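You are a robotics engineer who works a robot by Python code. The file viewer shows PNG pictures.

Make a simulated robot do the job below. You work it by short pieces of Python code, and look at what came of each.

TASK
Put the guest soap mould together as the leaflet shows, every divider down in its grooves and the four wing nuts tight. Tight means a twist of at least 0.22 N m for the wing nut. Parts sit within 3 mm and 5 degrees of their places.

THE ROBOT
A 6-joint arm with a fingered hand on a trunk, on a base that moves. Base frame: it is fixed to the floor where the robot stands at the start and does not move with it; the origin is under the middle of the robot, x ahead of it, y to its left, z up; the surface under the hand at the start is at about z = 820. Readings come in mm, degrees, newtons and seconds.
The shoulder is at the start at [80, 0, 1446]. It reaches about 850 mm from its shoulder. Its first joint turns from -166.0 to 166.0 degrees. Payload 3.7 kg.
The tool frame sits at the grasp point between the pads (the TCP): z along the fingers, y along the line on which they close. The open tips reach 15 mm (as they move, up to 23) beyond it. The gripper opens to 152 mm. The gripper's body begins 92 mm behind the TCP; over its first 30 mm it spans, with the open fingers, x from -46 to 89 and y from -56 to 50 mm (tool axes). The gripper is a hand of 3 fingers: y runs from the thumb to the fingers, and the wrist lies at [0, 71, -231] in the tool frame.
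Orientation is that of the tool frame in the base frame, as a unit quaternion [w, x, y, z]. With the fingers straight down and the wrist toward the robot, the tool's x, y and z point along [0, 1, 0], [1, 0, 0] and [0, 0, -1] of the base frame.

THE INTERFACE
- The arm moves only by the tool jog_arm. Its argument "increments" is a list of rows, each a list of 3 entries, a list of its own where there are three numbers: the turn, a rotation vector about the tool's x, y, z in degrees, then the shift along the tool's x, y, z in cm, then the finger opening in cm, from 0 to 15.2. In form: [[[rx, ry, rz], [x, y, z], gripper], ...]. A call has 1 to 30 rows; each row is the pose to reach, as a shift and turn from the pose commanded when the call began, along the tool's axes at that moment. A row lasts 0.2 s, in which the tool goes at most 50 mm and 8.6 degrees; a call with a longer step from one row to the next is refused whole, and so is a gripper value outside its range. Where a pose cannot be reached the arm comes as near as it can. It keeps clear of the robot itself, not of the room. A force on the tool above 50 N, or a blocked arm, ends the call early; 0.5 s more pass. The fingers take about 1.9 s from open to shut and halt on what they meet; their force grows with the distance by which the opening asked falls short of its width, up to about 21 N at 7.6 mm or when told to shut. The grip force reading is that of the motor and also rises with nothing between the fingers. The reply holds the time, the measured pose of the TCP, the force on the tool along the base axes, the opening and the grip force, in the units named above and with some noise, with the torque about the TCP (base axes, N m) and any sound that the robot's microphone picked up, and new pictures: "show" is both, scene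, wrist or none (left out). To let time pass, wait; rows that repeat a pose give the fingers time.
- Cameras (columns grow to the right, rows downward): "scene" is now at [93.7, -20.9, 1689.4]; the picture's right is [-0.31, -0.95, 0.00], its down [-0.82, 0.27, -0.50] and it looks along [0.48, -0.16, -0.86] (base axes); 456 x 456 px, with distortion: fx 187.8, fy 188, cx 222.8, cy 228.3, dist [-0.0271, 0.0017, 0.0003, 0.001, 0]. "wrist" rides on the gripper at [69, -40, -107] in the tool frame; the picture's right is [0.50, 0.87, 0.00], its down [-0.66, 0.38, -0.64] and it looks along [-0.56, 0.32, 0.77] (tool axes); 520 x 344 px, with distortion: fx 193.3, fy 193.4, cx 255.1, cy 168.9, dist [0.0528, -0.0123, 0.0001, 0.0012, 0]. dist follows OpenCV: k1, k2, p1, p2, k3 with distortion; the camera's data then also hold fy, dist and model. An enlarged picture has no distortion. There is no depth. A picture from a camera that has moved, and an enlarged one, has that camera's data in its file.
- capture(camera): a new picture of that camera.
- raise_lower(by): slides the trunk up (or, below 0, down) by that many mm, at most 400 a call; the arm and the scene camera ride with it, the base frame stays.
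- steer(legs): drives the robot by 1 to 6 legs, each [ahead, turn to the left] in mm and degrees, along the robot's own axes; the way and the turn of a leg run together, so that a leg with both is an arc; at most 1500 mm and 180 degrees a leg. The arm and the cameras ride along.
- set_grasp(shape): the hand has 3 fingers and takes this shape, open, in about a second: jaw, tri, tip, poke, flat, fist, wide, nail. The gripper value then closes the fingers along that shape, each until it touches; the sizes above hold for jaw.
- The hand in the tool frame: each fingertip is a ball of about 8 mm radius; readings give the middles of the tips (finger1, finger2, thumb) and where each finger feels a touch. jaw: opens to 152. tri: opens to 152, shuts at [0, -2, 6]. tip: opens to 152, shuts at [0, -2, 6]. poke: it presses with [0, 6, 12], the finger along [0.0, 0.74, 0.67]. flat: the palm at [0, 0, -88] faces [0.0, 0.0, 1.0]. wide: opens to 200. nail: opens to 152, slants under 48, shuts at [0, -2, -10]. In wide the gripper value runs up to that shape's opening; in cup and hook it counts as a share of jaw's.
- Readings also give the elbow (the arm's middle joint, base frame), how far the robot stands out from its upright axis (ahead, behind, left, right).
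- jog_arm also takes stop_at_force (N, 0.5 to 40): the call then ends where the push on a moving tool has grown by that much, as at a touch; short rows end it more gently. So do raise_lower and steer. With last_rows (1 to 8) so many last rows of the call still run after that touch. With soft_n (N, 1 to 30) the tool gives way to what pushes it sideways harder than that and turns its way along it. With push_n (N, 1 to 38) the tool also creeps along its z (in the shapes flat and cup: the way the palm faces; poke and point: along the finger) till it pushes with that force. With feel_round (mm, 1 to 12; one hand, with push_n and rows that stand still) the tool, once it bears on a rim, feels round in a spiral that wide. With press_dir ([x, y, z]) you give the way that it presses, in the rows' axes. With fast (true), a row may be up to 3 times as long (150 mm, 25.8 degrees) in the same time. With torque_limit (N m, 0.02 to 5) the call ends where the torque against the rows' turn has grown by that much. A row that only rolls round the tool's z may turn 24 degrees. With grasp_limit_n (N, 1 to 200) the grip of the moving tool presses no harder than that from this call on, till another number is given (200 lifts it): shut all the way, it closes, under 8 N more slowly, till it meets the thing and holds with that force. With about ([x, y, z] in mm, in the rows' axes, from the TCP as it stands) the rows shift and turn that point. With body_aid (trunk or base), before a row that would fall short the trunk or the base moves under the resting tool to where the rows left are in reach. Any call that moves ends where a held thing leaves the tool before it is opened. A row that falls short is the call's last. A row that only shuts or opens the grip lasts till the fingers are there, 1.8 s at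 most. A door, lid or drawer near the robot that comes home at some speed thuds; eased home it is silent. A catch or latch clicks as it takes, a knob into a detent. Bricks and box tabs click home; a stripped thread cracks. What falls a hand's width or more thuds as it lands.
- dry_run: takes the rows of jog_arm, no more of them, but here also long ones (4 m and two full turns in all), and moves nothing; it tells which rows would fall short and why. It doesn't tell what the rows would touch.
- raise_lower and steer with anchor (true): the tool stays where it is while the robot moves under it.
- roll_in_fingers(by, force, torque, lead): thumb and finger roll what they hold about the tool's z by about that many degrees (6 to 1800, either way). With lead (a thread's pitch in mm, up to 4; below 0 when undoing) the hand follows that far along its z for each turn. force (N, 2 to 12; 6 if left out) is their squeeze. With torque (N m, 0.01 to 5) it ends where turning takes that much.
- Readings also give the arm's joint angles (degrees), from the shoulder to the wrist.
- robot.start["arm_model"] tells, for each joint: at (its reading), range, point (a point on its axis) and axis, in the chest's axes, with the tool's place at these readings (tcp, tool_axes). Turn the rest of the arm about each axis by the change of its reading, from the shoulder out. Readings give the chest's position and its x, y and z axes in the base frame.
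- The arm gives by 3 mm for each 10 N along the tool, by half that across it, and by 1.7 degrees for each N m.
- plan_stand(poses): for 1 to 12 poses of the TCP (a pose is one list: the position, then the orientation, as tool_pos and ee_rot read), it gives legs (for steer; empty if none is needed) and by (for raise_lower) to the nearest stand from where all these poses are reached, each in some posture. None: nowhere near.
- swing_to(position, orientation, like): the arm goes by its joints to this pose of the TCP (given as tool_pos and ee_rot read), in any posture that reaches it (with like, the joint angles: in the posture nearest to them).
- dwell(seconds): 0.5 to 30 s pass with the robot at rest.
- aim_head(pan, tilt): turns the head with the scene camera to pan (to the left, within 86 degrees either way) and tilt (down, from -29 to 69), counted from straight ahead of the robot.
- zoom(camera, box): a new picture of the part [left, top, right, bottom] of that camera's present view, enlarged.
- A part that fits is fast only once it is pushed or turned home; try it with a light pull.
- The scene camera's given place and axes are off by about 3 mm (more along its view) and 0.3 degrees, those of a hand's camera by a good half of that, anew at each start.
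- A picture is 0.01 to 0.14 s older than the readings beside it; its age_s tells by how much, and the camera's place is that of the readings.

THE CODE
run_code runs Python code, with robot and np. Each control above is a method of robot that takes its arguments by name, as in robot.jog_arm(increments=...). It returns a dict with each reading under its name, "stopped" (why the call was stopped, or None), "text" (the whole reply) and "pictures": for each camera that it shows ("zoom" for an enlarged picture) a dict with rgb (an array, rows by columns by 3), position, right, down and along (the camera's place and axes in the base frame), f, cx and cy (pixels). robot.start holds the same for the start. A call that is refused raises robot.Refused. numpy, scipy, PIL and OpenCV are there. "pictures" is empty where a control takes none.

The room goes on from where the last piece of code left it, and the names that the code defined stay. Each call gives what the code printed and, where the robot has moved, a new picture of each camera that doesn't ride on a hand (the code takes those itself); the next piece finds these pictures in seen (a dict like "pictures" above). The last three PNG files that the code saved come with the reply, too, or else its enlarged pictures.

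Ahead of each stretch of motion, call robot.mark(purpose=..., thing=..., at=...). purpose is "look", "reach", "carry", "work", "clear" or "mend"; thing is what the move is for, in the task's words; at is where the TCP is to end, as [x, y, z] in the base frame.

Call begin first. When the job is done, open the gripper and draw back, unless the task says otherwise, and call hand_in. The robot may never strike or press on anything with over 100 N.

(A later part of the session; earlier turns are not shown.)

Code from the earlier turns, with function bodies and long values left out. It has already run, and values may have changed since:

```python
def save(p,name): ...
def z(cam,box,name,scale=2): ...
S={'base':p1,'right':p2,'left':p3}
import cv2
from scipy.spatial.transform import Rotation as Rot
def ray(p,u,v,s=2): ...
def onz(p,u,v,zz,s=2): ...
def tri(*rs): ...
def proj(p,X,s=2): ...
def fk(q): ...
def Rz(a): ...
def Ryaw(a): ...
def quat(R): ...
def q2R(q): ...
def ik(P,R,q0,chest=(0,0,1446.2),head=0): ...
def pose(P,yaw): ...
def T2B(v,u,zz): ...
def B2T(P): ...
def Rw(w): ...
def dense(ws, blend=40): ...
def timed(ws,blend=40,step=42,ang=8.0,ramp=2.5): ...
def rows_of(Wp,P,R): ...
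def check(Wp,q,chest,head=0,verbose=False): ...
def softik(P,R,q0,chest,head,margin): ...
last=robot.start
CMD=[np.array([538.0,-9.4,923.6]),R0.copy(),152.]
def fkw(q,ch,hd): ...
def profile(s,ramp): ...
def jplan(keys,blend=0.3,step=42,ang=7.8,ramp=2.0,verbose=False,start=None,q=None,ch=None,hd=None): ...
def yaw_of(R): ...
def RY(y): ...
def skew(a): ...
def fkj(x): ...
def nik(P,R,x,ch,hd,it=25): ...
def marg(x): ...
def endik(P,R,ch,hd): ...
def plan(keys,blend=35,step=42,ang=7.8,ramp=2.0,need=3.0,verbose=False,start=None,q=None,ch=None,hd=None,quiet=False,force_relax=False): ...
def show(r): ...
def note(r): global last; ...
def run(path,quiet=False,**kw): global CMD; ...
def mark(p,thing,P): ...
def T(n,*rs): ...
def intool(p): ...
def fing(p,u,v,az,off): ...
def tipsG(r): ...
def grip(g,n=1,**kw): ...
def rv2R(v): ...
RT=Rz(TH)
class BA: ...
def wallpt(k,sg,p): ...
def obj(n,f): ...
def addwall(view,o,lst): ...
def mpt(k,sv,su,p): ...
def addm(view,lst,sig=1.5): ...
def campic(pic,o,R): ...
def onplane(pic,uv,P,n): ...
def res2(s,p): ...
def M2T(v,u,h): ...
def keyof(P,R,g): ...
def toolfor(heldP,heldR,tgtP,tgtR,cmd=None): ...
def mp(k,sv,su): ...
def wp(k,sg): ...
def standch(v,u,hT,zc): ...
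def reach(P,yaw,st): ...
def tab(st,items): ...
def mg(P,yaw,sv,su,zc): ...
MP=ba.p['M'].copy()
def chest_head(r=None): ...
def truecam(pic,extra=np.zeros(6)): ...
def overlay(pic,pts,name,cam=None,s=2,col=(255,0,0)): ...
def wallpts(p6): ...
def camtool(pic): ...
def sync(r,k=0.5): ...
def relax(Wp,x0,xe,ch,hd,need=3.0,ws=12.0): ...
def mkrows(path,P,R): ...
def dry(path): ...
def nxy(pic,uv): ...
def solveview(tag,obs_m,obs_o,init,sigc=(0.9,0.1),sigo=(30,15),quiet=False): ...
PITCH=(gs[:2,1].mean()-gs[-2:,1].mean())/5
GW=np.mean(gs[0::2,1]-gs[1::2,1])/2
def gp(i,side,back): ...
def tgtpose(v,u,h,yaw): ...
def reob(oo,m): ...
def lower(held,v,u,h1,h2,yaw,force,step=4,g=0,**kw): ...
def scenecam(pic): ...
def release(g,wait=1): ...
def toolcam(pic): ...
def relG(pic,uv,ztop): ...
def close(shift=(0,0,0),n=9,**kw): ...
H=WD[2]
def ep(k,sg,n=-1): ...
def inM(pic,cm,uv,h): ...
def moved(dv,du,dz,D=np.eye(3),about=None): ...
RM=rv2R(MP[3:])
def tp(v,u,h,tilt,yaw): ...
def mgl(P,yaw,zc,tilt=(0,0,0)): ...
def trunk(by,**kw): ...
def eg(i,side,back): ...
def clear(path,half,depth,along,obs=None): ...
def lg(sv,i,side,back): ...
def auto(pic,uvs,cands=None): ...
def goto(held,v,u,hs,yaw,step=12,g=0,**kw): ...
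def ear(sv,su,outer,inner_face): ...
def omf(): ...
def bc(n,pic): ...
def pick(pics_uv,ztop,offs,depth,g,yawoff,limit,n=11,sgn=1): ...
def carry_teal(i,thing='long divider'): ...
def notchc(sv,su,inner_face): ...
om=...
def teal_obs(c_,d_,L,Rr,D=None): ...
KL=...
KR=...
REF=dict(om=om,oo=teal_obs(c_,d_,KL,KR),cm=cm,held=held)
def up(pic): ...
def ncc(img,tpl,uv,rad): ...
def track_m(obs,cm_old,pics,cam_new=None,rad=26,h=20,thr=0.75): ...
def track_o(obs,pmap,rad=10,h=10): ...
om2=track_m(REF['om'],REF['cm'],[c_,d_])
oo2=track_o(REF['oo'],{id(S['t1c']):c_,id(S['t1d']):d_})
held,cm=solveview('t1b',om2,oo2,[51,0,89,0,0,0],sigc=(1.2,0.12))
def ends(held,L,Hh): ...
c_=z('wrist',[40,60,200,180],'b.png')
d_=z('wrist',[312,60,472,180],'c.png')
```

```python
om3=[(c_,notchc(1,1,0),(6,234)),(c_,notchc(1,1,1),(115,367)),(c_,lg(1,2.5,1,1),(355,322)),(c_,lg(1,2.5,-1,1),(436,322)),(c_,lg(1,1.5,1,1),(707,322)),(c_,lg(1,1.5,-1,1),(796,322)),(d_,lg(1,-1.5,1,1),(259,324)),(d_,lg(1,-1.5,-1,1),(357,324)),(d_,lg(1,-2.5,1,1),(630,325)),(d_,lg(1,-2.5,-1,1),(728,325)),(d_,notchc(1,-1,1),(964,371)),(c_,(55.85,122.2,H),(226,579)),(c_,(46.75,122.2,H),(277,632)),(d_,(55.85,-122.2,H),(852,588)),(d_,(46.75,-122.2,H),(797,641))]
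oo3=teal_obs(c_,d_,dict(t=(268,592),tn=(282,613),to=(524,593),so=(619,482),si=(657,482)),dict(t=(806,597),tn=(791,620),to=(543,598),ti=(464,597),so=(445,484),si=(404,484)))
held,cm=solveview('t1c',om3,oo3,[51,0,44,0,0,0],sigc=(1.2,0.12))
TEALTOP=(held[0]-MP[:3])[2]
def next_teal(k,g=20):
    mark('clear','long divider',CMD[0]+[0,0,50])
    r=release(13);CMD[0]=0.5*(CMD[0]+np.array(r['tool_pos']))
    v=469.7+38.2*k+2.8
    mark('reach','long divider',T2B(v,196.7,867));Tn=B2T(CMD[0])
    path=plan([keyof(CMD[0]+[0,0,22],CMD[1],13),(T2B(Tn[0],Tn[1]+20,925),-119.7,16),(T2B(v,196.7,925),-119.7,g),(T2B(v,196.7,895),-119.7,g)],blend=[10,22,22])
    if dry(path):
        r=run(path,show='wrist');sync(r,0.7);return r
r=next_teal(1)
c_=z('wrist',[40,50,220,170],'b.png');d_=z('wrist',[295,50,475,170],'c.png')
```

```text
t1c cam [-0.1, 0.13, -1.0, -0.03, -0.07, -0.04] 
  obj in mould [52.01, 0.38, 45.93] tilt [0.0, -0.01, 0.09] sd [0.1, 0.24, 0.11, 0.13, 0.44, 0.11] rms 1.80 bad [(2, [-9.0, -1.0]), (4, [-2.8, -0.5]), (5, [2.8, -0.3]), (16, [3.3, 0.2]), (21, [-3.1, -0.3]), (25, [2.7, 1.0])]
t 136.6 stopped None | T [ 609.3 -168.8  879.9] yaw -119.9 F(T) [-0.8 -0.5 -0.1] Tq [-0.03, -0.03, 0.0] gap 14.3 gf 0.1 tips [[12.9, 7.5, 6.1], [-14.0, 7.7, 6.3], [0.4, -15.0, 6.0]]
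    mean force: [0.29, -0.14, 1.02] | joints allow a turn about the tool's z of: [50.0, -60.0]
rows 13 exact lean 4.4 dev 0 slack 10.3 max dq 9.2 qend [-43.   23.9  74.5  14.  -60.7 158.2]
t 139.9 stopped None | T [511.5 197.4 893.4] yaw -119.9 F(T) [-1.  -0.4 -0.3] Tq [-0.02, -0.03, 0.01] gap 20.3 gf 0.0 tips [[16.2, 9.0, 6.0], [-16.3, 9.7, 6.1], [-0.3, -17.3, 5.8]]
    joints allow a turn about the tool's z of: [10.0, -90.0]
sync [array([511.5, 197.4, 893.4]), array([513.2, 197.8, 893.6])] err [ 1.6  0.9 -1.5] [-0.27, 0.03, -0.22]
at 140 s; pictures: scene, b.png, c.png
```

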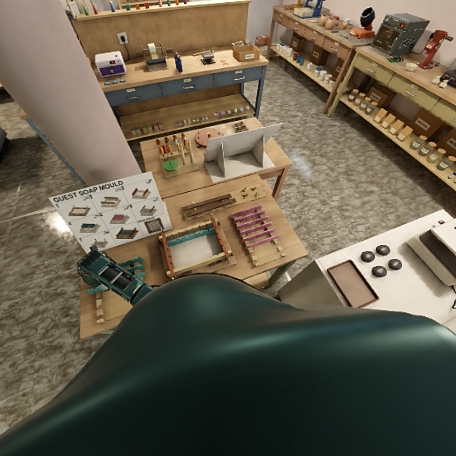

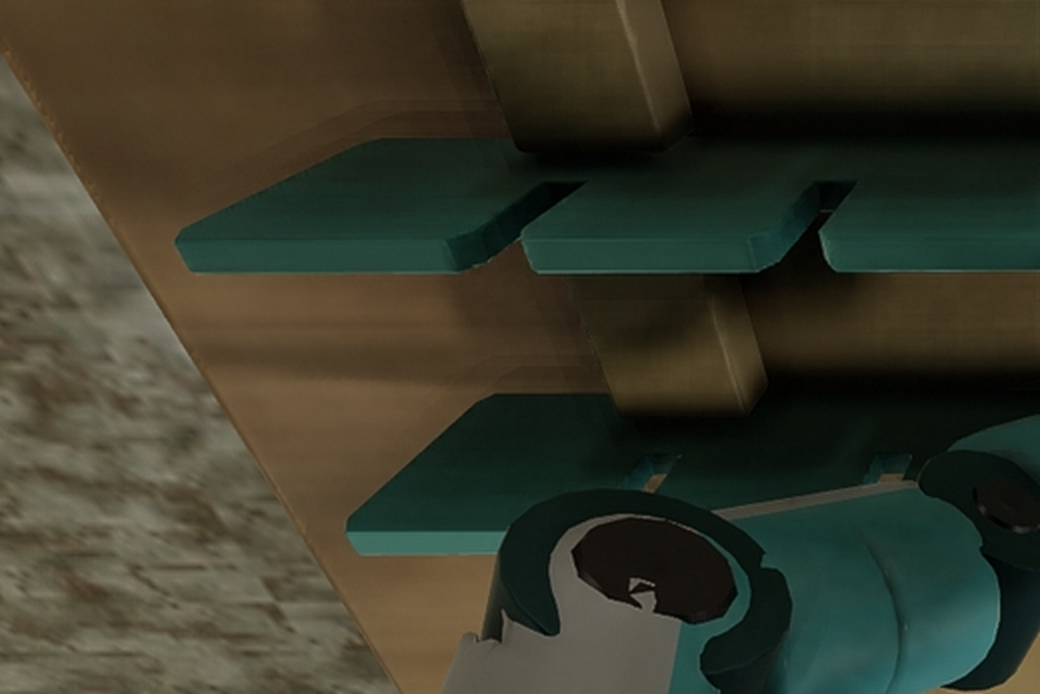

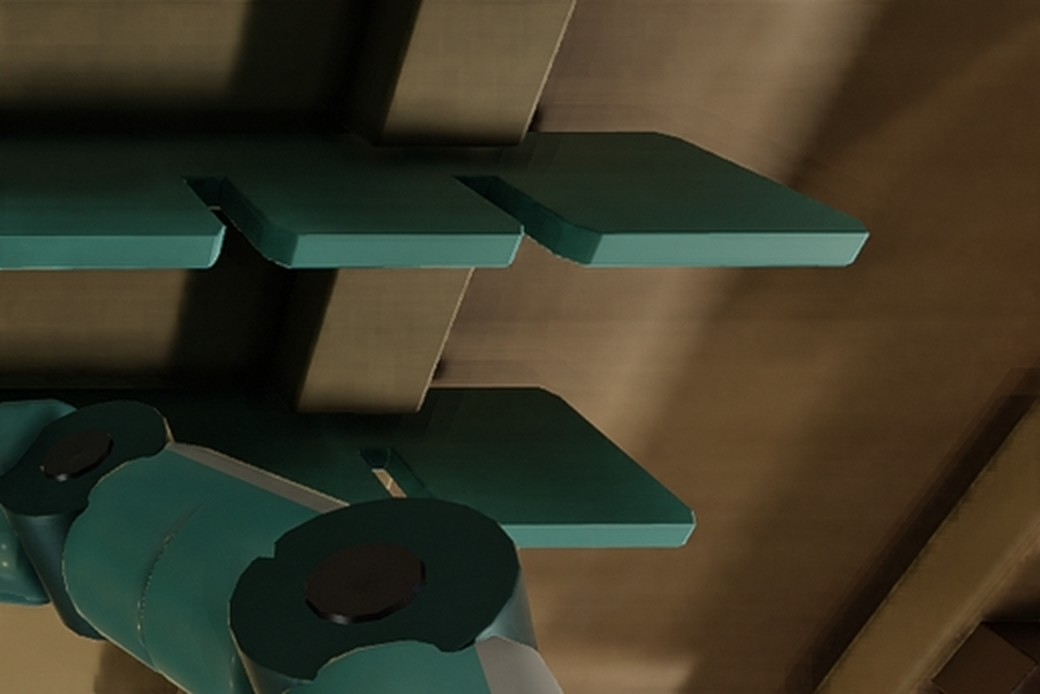

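```python
r=pick([(c_,(346,533)),(d_,(695,524))],869.3,1.0,8,20,0,8,n=8)
if r['grip_force']>6 and r['text'].count('-]')==0:
    r=carry_teal(0.5)
    c_=z('wrist',[40,30,215,180],'b.png');d_=z('wrist',[297,30,472,180],'c.png')
```

```text
len 238.3 shift [ -1.8  -1.5 -26.3] dyaw 0.21 centre [510.4 196.3 869.3]
rows 4 exact lean 0.1 dev 0 slack 11.0 max dq 2.4 qend [-42.9  23.9  68.6  15.  -55.  156.3]
t 141.4 stopped None | T [510.1 194.6 866.9] yaw -120.0 F(T) [-0.1 -0.  -0.3] Tq [0.03, 0.04, 0.0] gap 20.3 gf 0.0 tips [[16.2, 9.0, 6.0], [-16.3, 9.7, 6.1], [-0.3, -17.3, 5.8]]
    joints allow a turn about the tool's z of: [10.0, -80.0]
t 143.6 stopped None | T [510.  194.4 866.7] yaw -120.0 F(T) [-0.1 -0.2 -0.2] Tq [0.02, 0.01, 0.01] gap 3.5 gf 7.6 tips [[7.3, 4.4, 5.4], [-10.9, 6.4, 5.6], [0.1, -7.8, 5.1]]
    mean force: [-0.04, 0.03, 0.28] | touch: [[1.5, 3.4, 6.3], [-5.6, 2.8, 6.4], [-1.6, -3.9, 6.0]] | joints allow a turn about the tool's z of: [10.0, -80.0]
[[7.46051177665153, 4.121985447626403, 5.4], [0.0925625842204072, -12.639676901250382, 5.6], [-6.704998149518621, 3.9866025403784433, 5.1]]
sync [array([510. , 194.4, 866.7]), array([510.2, 195.6, 867.7])] err [ 0.  -0.8 -0.5] [0.13, -0.29, -0.34]
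rows 16 exact lean 0.1 dev 0 slack 9.1 max dq 6.9 qend [  9.9  18.3  91.2  37.8 -93.9 116.2]
t 147.3 stopped None | T [ 575.2 -170.2  929.6] yaw -119.9 F(T) [-0.6  0.7 -0.3] Tq [0.03, -0.01, 0.0] gap 3.0 gf 7.5 tips [[5.9, 2.6, 5.3], [-10.8, 6.4, 7.3], [0.3, -7.3, 4.9]]
    touch: [-, [-6.1, 2.5, 6.2], -] | joints allow a turn about the tool's z of: [50.0, -40.0]
sync [array([ 575.2, -170.2,  929.6]), array([ 576.3, -169.4,  930.1])] err [ 1.  -0.2 -1.2] [-0.01, -0.14, -0.07]
[[5.2, 3.8, 5.3], [0.1, -12.6, 7.3], [-6.2, 3.9, 4.9]]
at 147 s; pictures: scene, b.png, c.png
```

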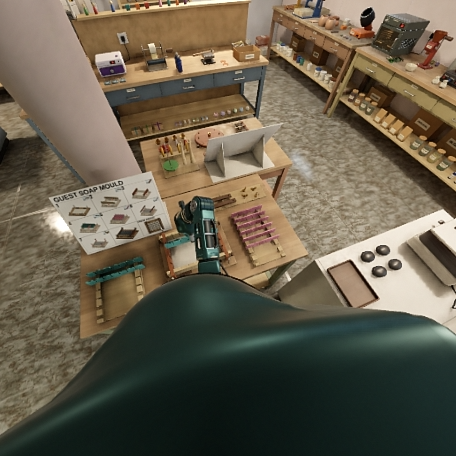

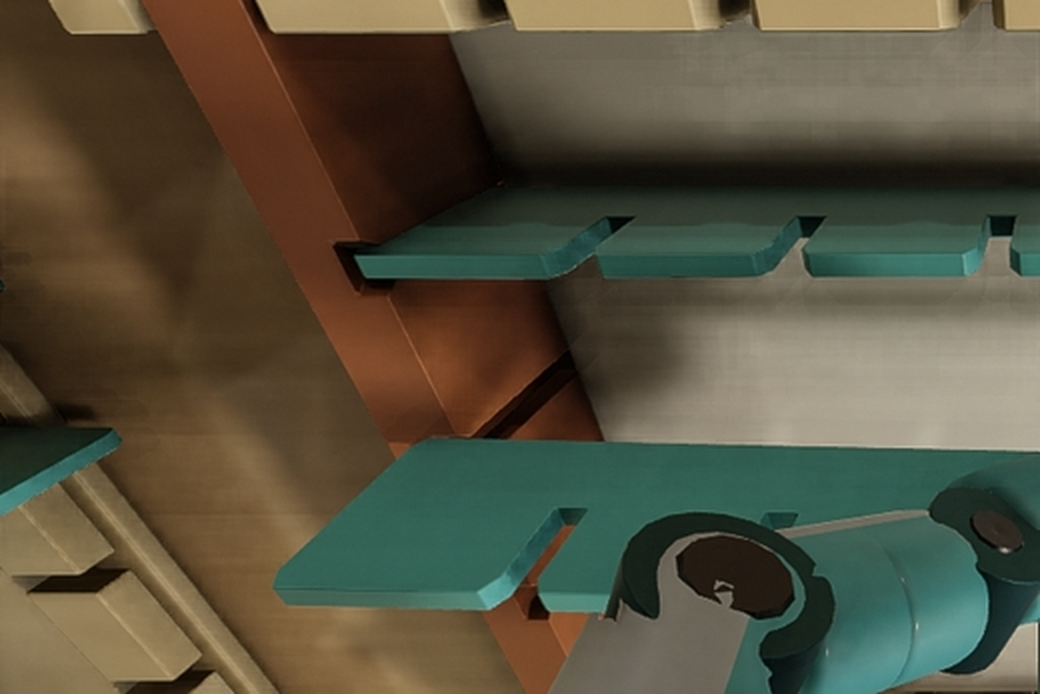

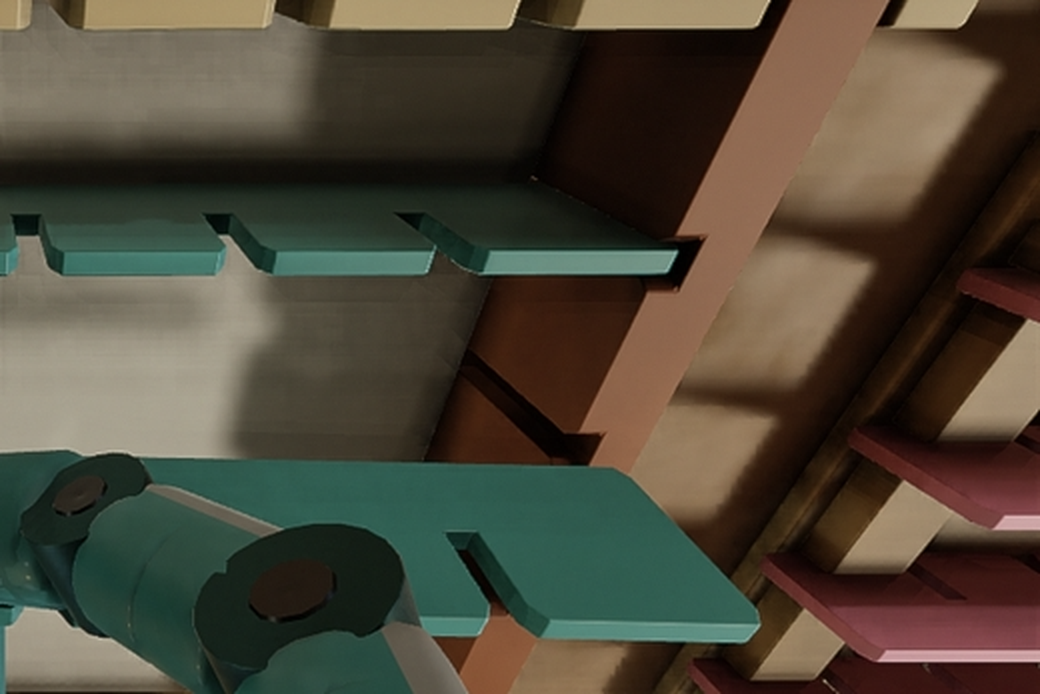

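```python
def eG(su,i,side,back=1): return np.array([0.3+i*PITCH+side*GW,su*(122.2 if back else 117.2),H])
om=[(c_,eG(1,1.5,1),(331,241)),(c_,eG(1,1.5,-1),(357,293)),(d_,eG(-1,1.5,1),(708,236)),(d_,eG(-1,1.5,-1),(680,290)),(d_,eG(-1,.5,1),(606,434)),(c_,notchc(1,1,1),(272,33)),(c_,ear(1,1,1,1),(69,33)),(d_,notchc(1,-1,1),(758,28)),(d_,ear(1,-1,1,1),(965,26))]
KL=dict(t=(274,589),tn=(286,605),to=(478,594),ti=(539,594),so=(558,508),si=(588,508),b=(430,438),e1=(411,446),e2=(277,573))
KR=dict(t=(760,623),tn=(746,640),to=(551,620),ti=(488,618),so=(478,533),si=(445,532),b=(608,467),e1=(630,477),e2=(756,607))
oo=teal_obs(c_,d_,KL,KR)
held,cm=solveview('t2',om,oo,[17,0,96,0,0,0],sigc=(1.2,0.12))
print('seated teal',[inM(p,cm,uv,44.5) for p,uv in ((c_,(354,255)),(d_,(679,249)))])
def recheck(om,oo,cm,boxes,init,L,Hh):
    old=[]
    for o in oo:
        if not any(o[0] is x for x in old): old.append(o[0])
    new=[z('wrist',b,n) for b,n in zip(boxes,('b.png','c.png'))]
    om2=track_m(om,cm,new);oo2=track_o(oo,{id(a):b for a,b in zip(old,new)});print('  tracked',len(om2))
    held,cm2=solveview('re',om2,oo2,init,sigc=(1.2,0.12));ends(held,L,Hh)
    return held,cm2,om2,oo2,new
BX=[[40,30,215,180],[297,30,472,180]]
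r=goto(held,17.3,0,[89.4],0,step=4)
held,cm,om,oo,(c_,d_)=recheck(om,oo,cm,BX,[17,0,89,0,0,0],121,40.8)
```

```text
t2 cam [0.46, 0.37, -0.59, -0.02, -0.09, 0.08] 
  obj in mould [17.45, 0.7, 93.63] tilt [-0.94, -3.34, -0.91] sd [0.14, 0.32, 0.18, 0.15, 0.26, 0.09] rms 1.08 bad [(1, [2.1, 3.7]), (3, [-1.1, 3.5]), (24, [2.7, 0.4])]
seated teal [array([ 53. , 121. ,  44.5]), array([  53.4, -120. ,   44.5])]
rows 3 exact lean 3.4 dev 0 slack 16.7 max dq 2.8 qend [ 10.1  20.8  86.4  38.3 -95.3 116. ]
t 148.2 stopped None | T [ 575.1 -168.4  926.1] yaw -118.7 F(T) [ 0.3 -0.3 -1.1] Tq [0.02, 0.0, -0.01] gap 3.0 gf 7.9 tips [[5.9, 2.6, 5.3], [-10.8, 6.4, 7.3], [0.3, -7.3, 4.9]]
    touch: [-, [-5.6, 3.1, 5.6], -] | joints allow a turn about the tool's z of: [50.0, -40.0]
  held shift [([-0.0, -0.1], 6), ([-0.0, 0.0], 6)]
  tracked 6
re cam [-0.43, 0.04, -1.4, 0.02, 0.0, 0.01] 
  obj in mould [16.78, 0.62, 89.14] tilt [-0.26, 0.11, 0.38] sd [0.17, 0.32, 0.21, 0.15, 0.26, 0.1] rms 1.06 bad [(3, [-1.6, 3.1]), (21, [2.7, 0.4])]
bottom ends [array([ 15.9, 121.4,  47.8]), array([  17.5, -120.6,   48.9])]
at 148 s; pictures: scene, b.png, c.png
```

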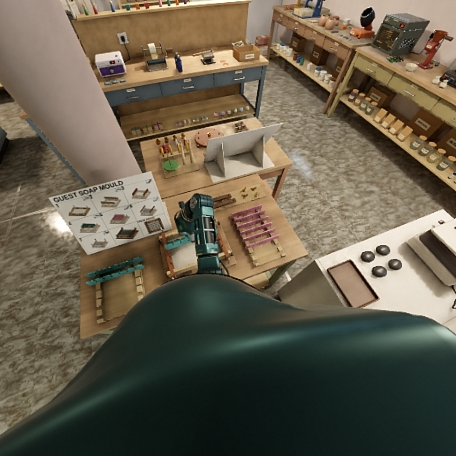

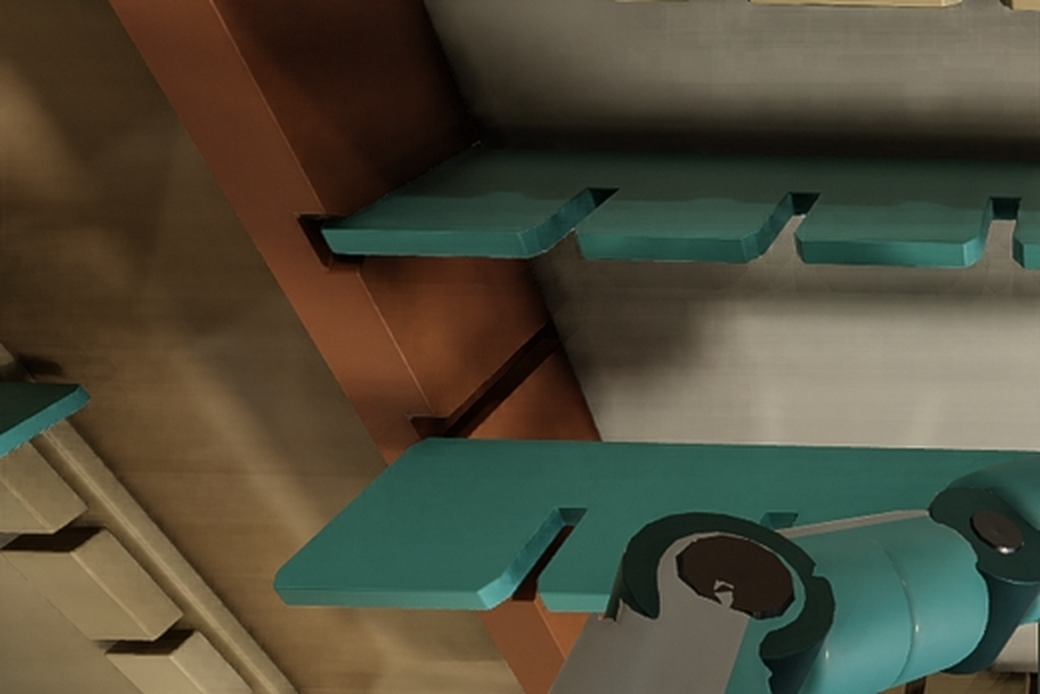

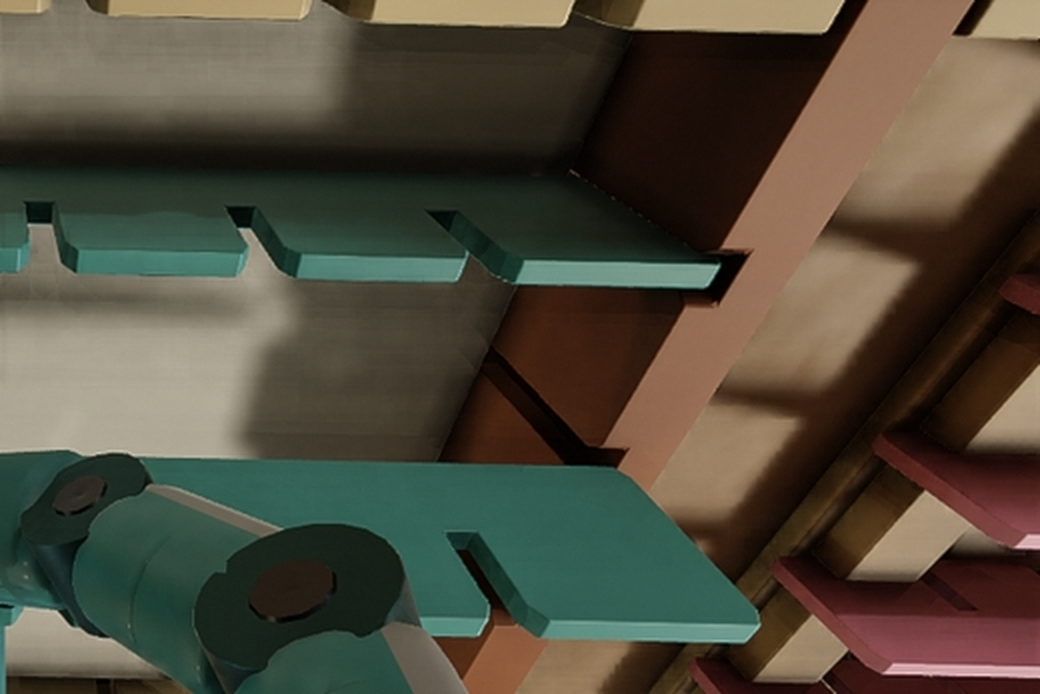

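```python
r=lower(held,17.3,0,88,45.5-3,0,5,step=4)
c_=z('wrist',[40,30,215,180],'b.png');d_=z('wrist',[297,30,472,180],'c.png')
```

```text
rows 13 exact lean 3.4 dev 0 slack 17.1 max dq 0.8 qend [ 10.3  20.1  77.3  38.4 -87.4 110.1]
t 151.1 stopped None | T [ 575.6 -171.1  880.9] yaw -119.3 F(T) [-0.7 -0.2  4.8] Tq [0.03, 0.03, 0.02] gap 3.0 gf 7.6 tips [[5.9, 2.6, 5.3], [-10.8, 6.4, 7.3], [0.3, -7.3, 4.9]]
    touch: [-, [-5.9, 3.5, 6.6], -] | joints allow a turn about the tool's z of: [50.0, -60.0]
asked to sink 46.6, sank 45.2
at 151 s; pictures: scene, b.png, c.png
```

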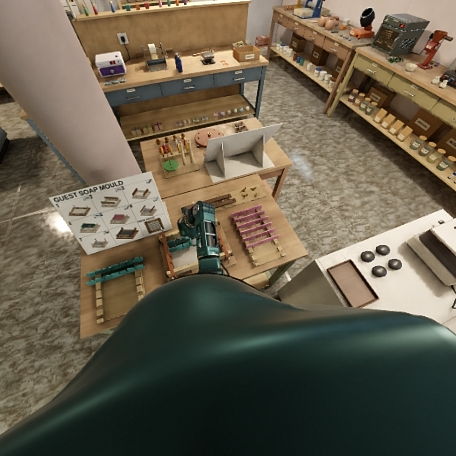

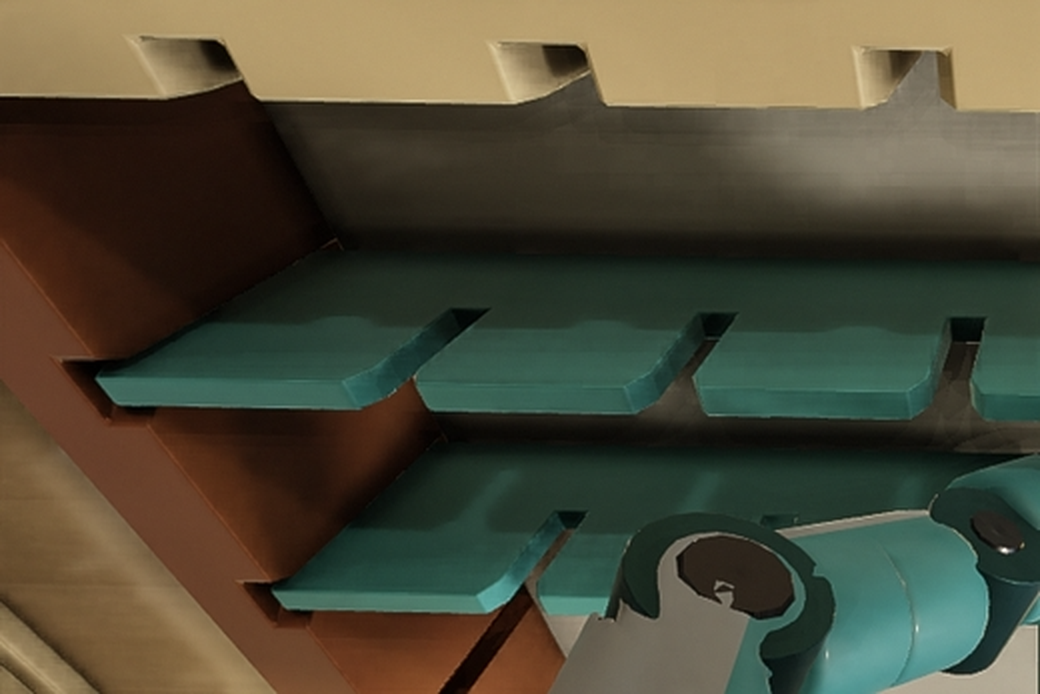

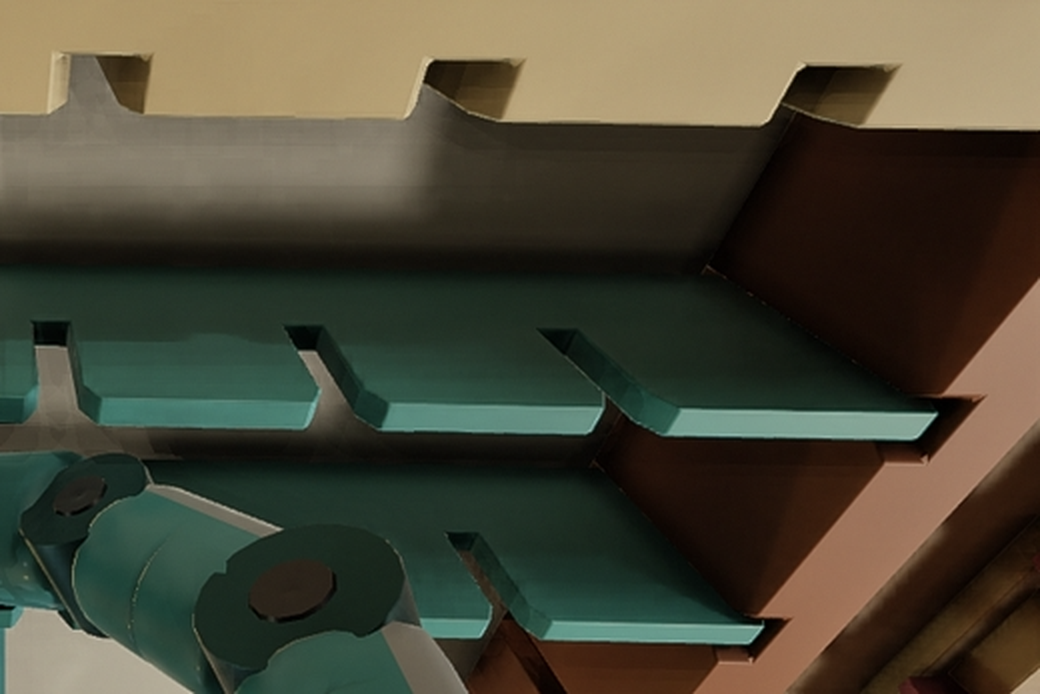

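```python
r=next_teal(2)
c_=z('wrist',[40,50,220,170],'b.png');d_=z('wrist',[295,50,475,170],'c.png')
```

```text
t 153.1 stopped None | T [ 576.  -171.3  881. ] yaw -119.2 F(T) [-0.6 -0.2 -0.1] Tq [0.02, 0.02, -0.02] gap 13.9 gf 0.0 tips [[12.6, 7.7, 6.0], [-12.4, 7.1, 6.2], [-0.4, -16.0, 6.1]]
    mean force: [-0.49, 0.04, 0.03] | joints allow a turn about the tool's z of: [50.0, -60.0]
rows 13 exact lean 3.4 dev 0 slack 15.0 max dq 7.7 qend [-39.7  29.8  64.3  16.9 -57.5 153.2]
t 156.1 stopped None | T [548.8 196.5 892.9] yaw -119.7 F(T) [-0.1  0.8  0.6] Tq [0.02, 0.0, 0.01] gap 19.1 gf 0.0 tips [[15.4, 8.8, 5.5], [-16.6, 9.6, 5.9], [-0.2, -18.0, 5.7]]
    joints allow a turn about the tool's z of: [10.0, -60.0]
sync [array([548.8, 196.5, 892.9]), array([550.1, 196.2, 895.3])] err [ 0.6 -0.3 -0.9] [0.01, -0.07, 0.04]
at 156 s; pictures: scene, b.png, c.png
```

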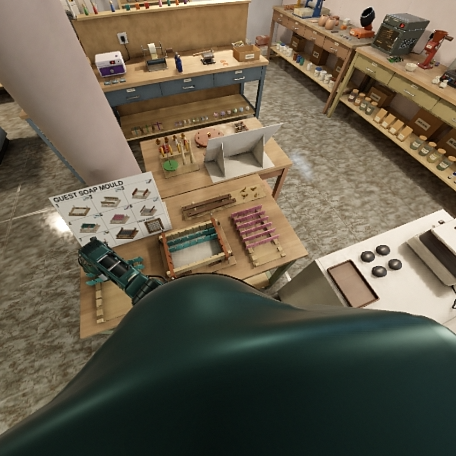

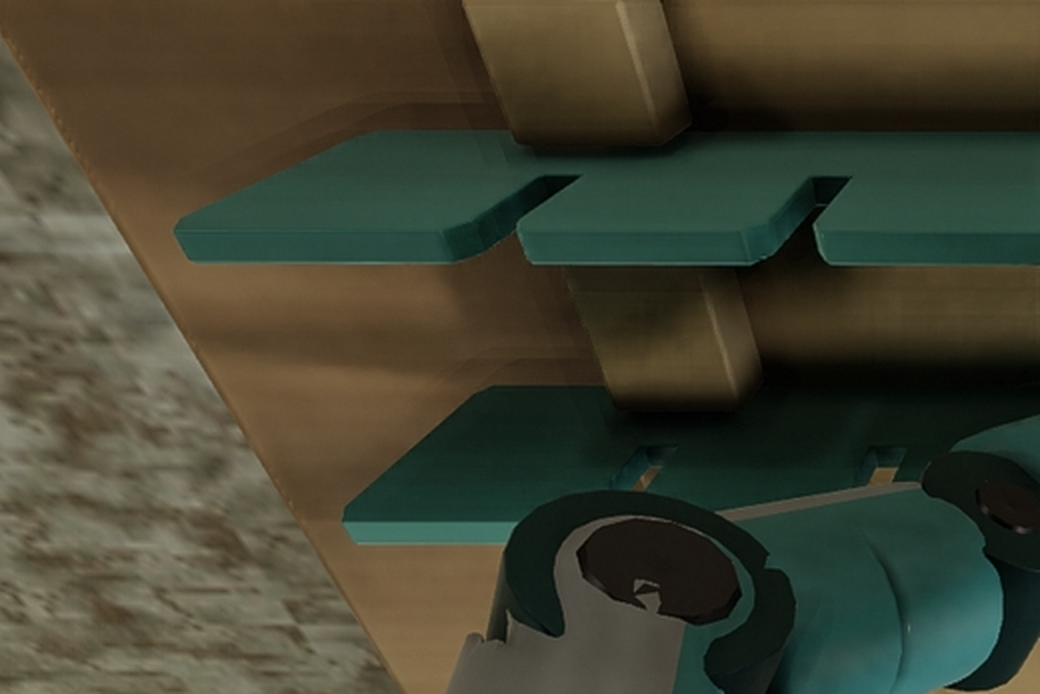

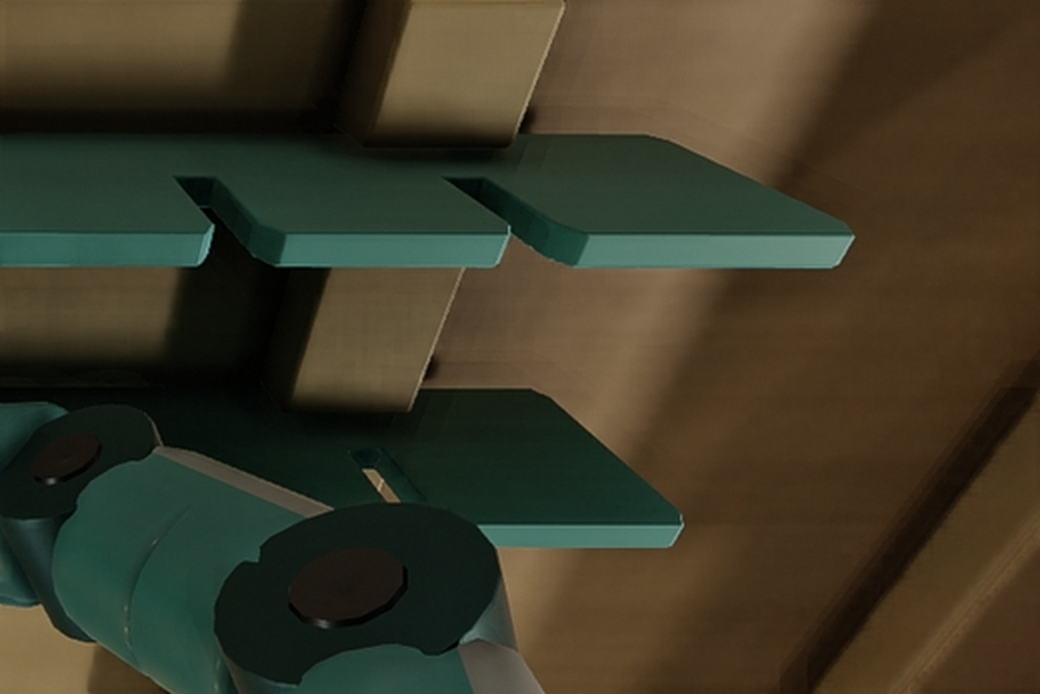

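```python
r=pick([(c_,(342,521)),(d_,(683,525))],869.3,0.4,8,20,0,8,n=8)
if r['grip_force']>6:
    r=carry_teal(-0.5)
    c_=z('wrist',[40,30,215,180],'b.png');d_=z('wrist',[297,30,472,180],'c.png')
```

```text
len 239.4 shift [ -2.5  -0.4 -28. ] dyaw -0.12 centre [547.2 195.8 869.3]
rows 5 exact lean 0.0 dev 0 slack 16.0 max dq 2.2 qend [-39.9  30.1  57.5  18.1 -51.2 151.1]
t 157.7 stopped None | T [547.4 194.5 866.3] yaw -119.7 F(T) [-0.4  0.4  0.4] Tq [0.04, -0.01, -0.01] gap 19.1 gf 0.0 tips [[15.4, 8.8, 5.5], [-16.6, 9.6, 5.9], [-0.2, -18.0, 5.7]]
    joints allow a turn about the tool's z of: [10.0, -50.0]
t 159.9 stopped None | T [547.3 194.6 866.4] yaw -119.7 F(T) [ 0.   0.7 -0.1] Tq [-0.01, -0.0, -0.04] gap 3.1 gf 7.8 tips [[6.2, 3.9, 6.6], [-11.3, 5.6, 5.9], [-0.2, -7.3, 4.8]]
    mean force: [-0.11, 0.06, 0.09] | touch: [[1.8, 2.7, 6.3], [-5.9, 3.1, 5.9], [-1.4, -2.7, 6.2]] | joints allow a turn about the tool's z of: [10.0, -50.0]
[[6.477499074759311, 3.4193575034635204, 6.6], [-0.8002577388071446, -12.586087062764157, 5.9], [-6.421985447626401, 3.476794919243112, 4.8]]
sync [array([547.3, 194.6, 866.4]), array([547.3, 196.3, 866. ])] err [ 0.5 -0.6 -0.1] [-0.06, -0.1, 0.11]
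rows 16 exact lean 0.0 dev 0 slack 13.3 max dq 8.2 qend [ 11.1  13.   99.1  38.2 -96.5 116.8]
t 162.1 stopped stopped in row 9: the held thing left the tool; the commanded pose is now the measured one | T [543.2  61.5 948.5] yaw -119.7 F(T) [-0.3  0.7 -0.2] Tq [-0.02, 0.02, -0.04] gap 0.0 gf 5.6 tips [[7.3, 3.9, 8.5], [-8.4, 4.4, 7.7], [1.1, -9.0, 7.3]]
    joints allow a turn about the tool's z of: [20.0, -70.0] | heard: thud | stopped in row 9: the held thing left the tool; the commanded pose is now the measured one
sync [array([543.2,  61.5, 948.5]), array([543.1,  62.2, 949. ])] err [-0.1  0.3  0.3] [0.03, -0.01, 0.05]
[[7.0, 4.4, 8.5], [-0.4, -9.5, 7.7], [-7.2, 5.5, 7.3]]
at 162 s; pictures: scene, b.png, c.png
```

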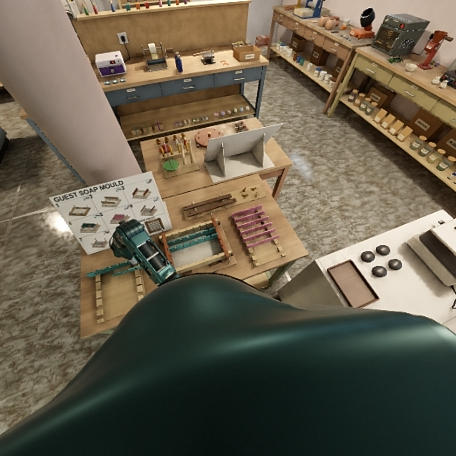

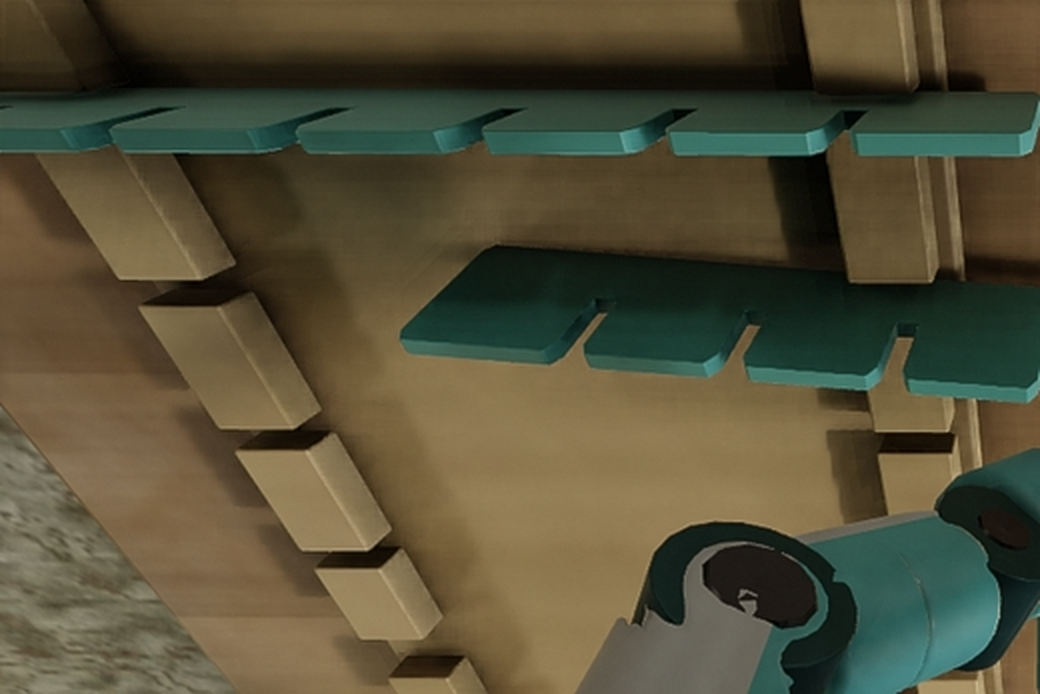

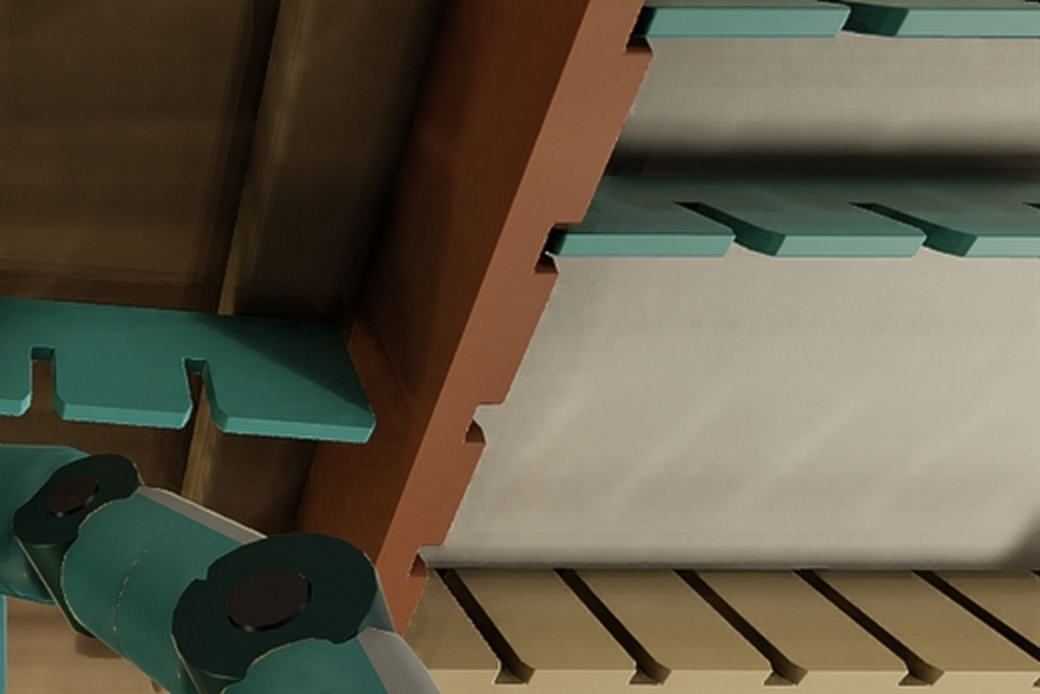

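```python
save(r['pictures']['wrist'],'a.png')
c_=z('wrist',[95,60,235,150],'b.png');d_=z('wrist',[235,70,375,160],'c.png')
```

```text
at 162 s; pictures: a.png, b.png, c.png
```

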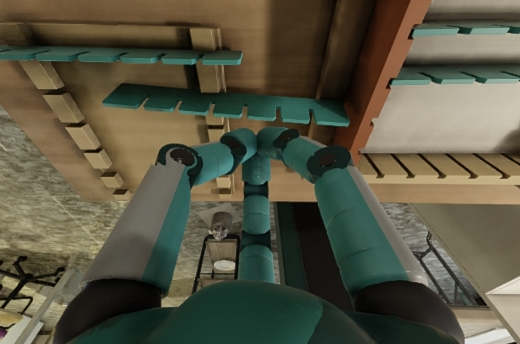

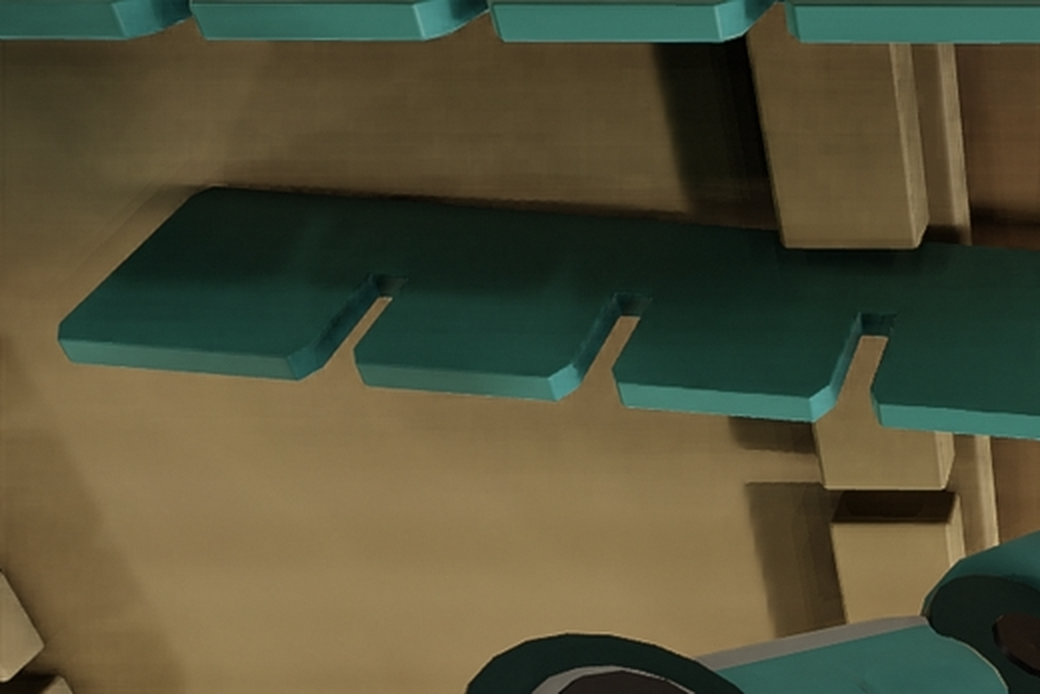

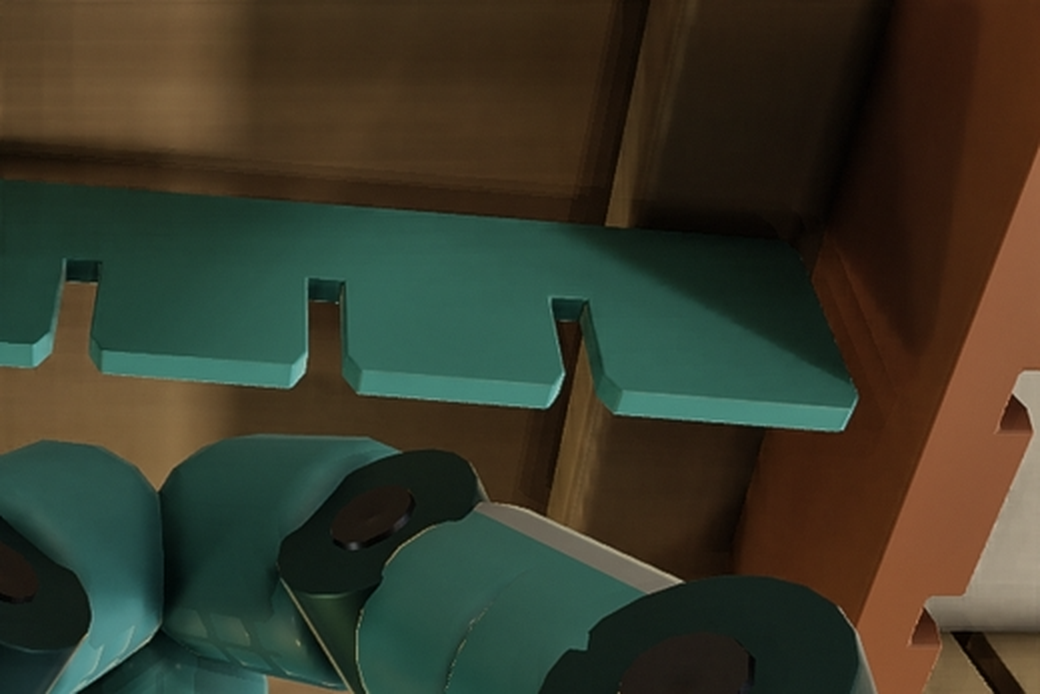

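```python
KL=dict(t=(58,340),tn=(71,362),to=(286,357),ti=(354,362),so=(370,274),si=(408,276),b=(211,187),e1=(193,196),e2=(60,324))
KR=dict(t=(855,408),tn=(846,430),to=(620,392),ti=(558,386),so=(589,298),si=(549,296),b=(785,238),e2=(858,394))
held,cm=solveview('fall',[],teal_obs(c_,d_,KL,KR),[-15,255,38,0,0,0],sigc=(0.01,0.001))
print(held[0],np.degrees(Rot.from_matrix(held[1]).as_rotvec()))
print([held[0]+held[1]@np.array([0,sg*119,-41]) for sg in (1,-1)]);print(camtool(c_)[0]@RT)
```

```text
fall cam [0.0, 0.0, 0.0, -0.0, 0.0, -0.0] 
  obj in mould [-14.22, 259.81, 37.91] tilt [-3.24, -9.92, -2.81] sd [0.09, 0.19, 0.16, 0.16, 0.22, 0.09] rms 1.21 bad [(10, [-2.9, 0.1]), (11, [2.6, -1.2])]
[539.5  90.1 875.9] [-3.2 -9.9 -2.6]
[array([552.5, 206.4, 829.4]), array([540.6, -31. , 841.8])]
[544.2  61.8 951.1]
at 162 s; pictures: none, as the robot has not moved
```

```python
CMD[0]=0.5*(np.array(last['tool_pos'])+camtool(c_)[0]);CMD[2]=0
tcp_cam=camtool(c_)[0]@RT;dlt=B2T(CMD[0])-tcp_cam
def onplate(h,n=0.3): return RT@(held[0]+held[1]@np.array([n,0,h])+dlt),RT@held[1]@RT.T@RY(-120)
mark('mend','long divider',onplate(-3)[0])
path=plan([keyof(*onplate(45),22),keyof(*onplate(22),22)],blend=15,step=25,ang=5)
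if dry(path):
    r=run(path,show='wrist');c_=z('wrist',[40,50,220,170],'b.png');d_=z('wrist',[295,50,475,170],'c.png');print(tipsG(r).round(1).tolist())
```

```text
rows 5 exact lean 10.4 dev 0 slack 19.1 max dq 7.3 qend [-33.7  11.7  92.   11.1 -61.6 149.3]
t 163.8 stopped None | T [534.   90.3 896.4] yaw -122.5 F(T) [0.1 0.1 0.2] Tq [0.02, -0.02, 0.01] gap 22.3 gf 0.0 tips [[16.2, 8.6, 6.7], [-16.5, 9.4, 6.2], [-0.1, -18.5, 6.3]]
    joints allow a turn about the tool's z of: [10.0, -100.0]
[[15.5, 9.7, 6.7], [-0.1, -19.0, 6.2], [-16.1, 9.2, 6.3]]
at 164 s; pictures: scene, b.png, c.png
```

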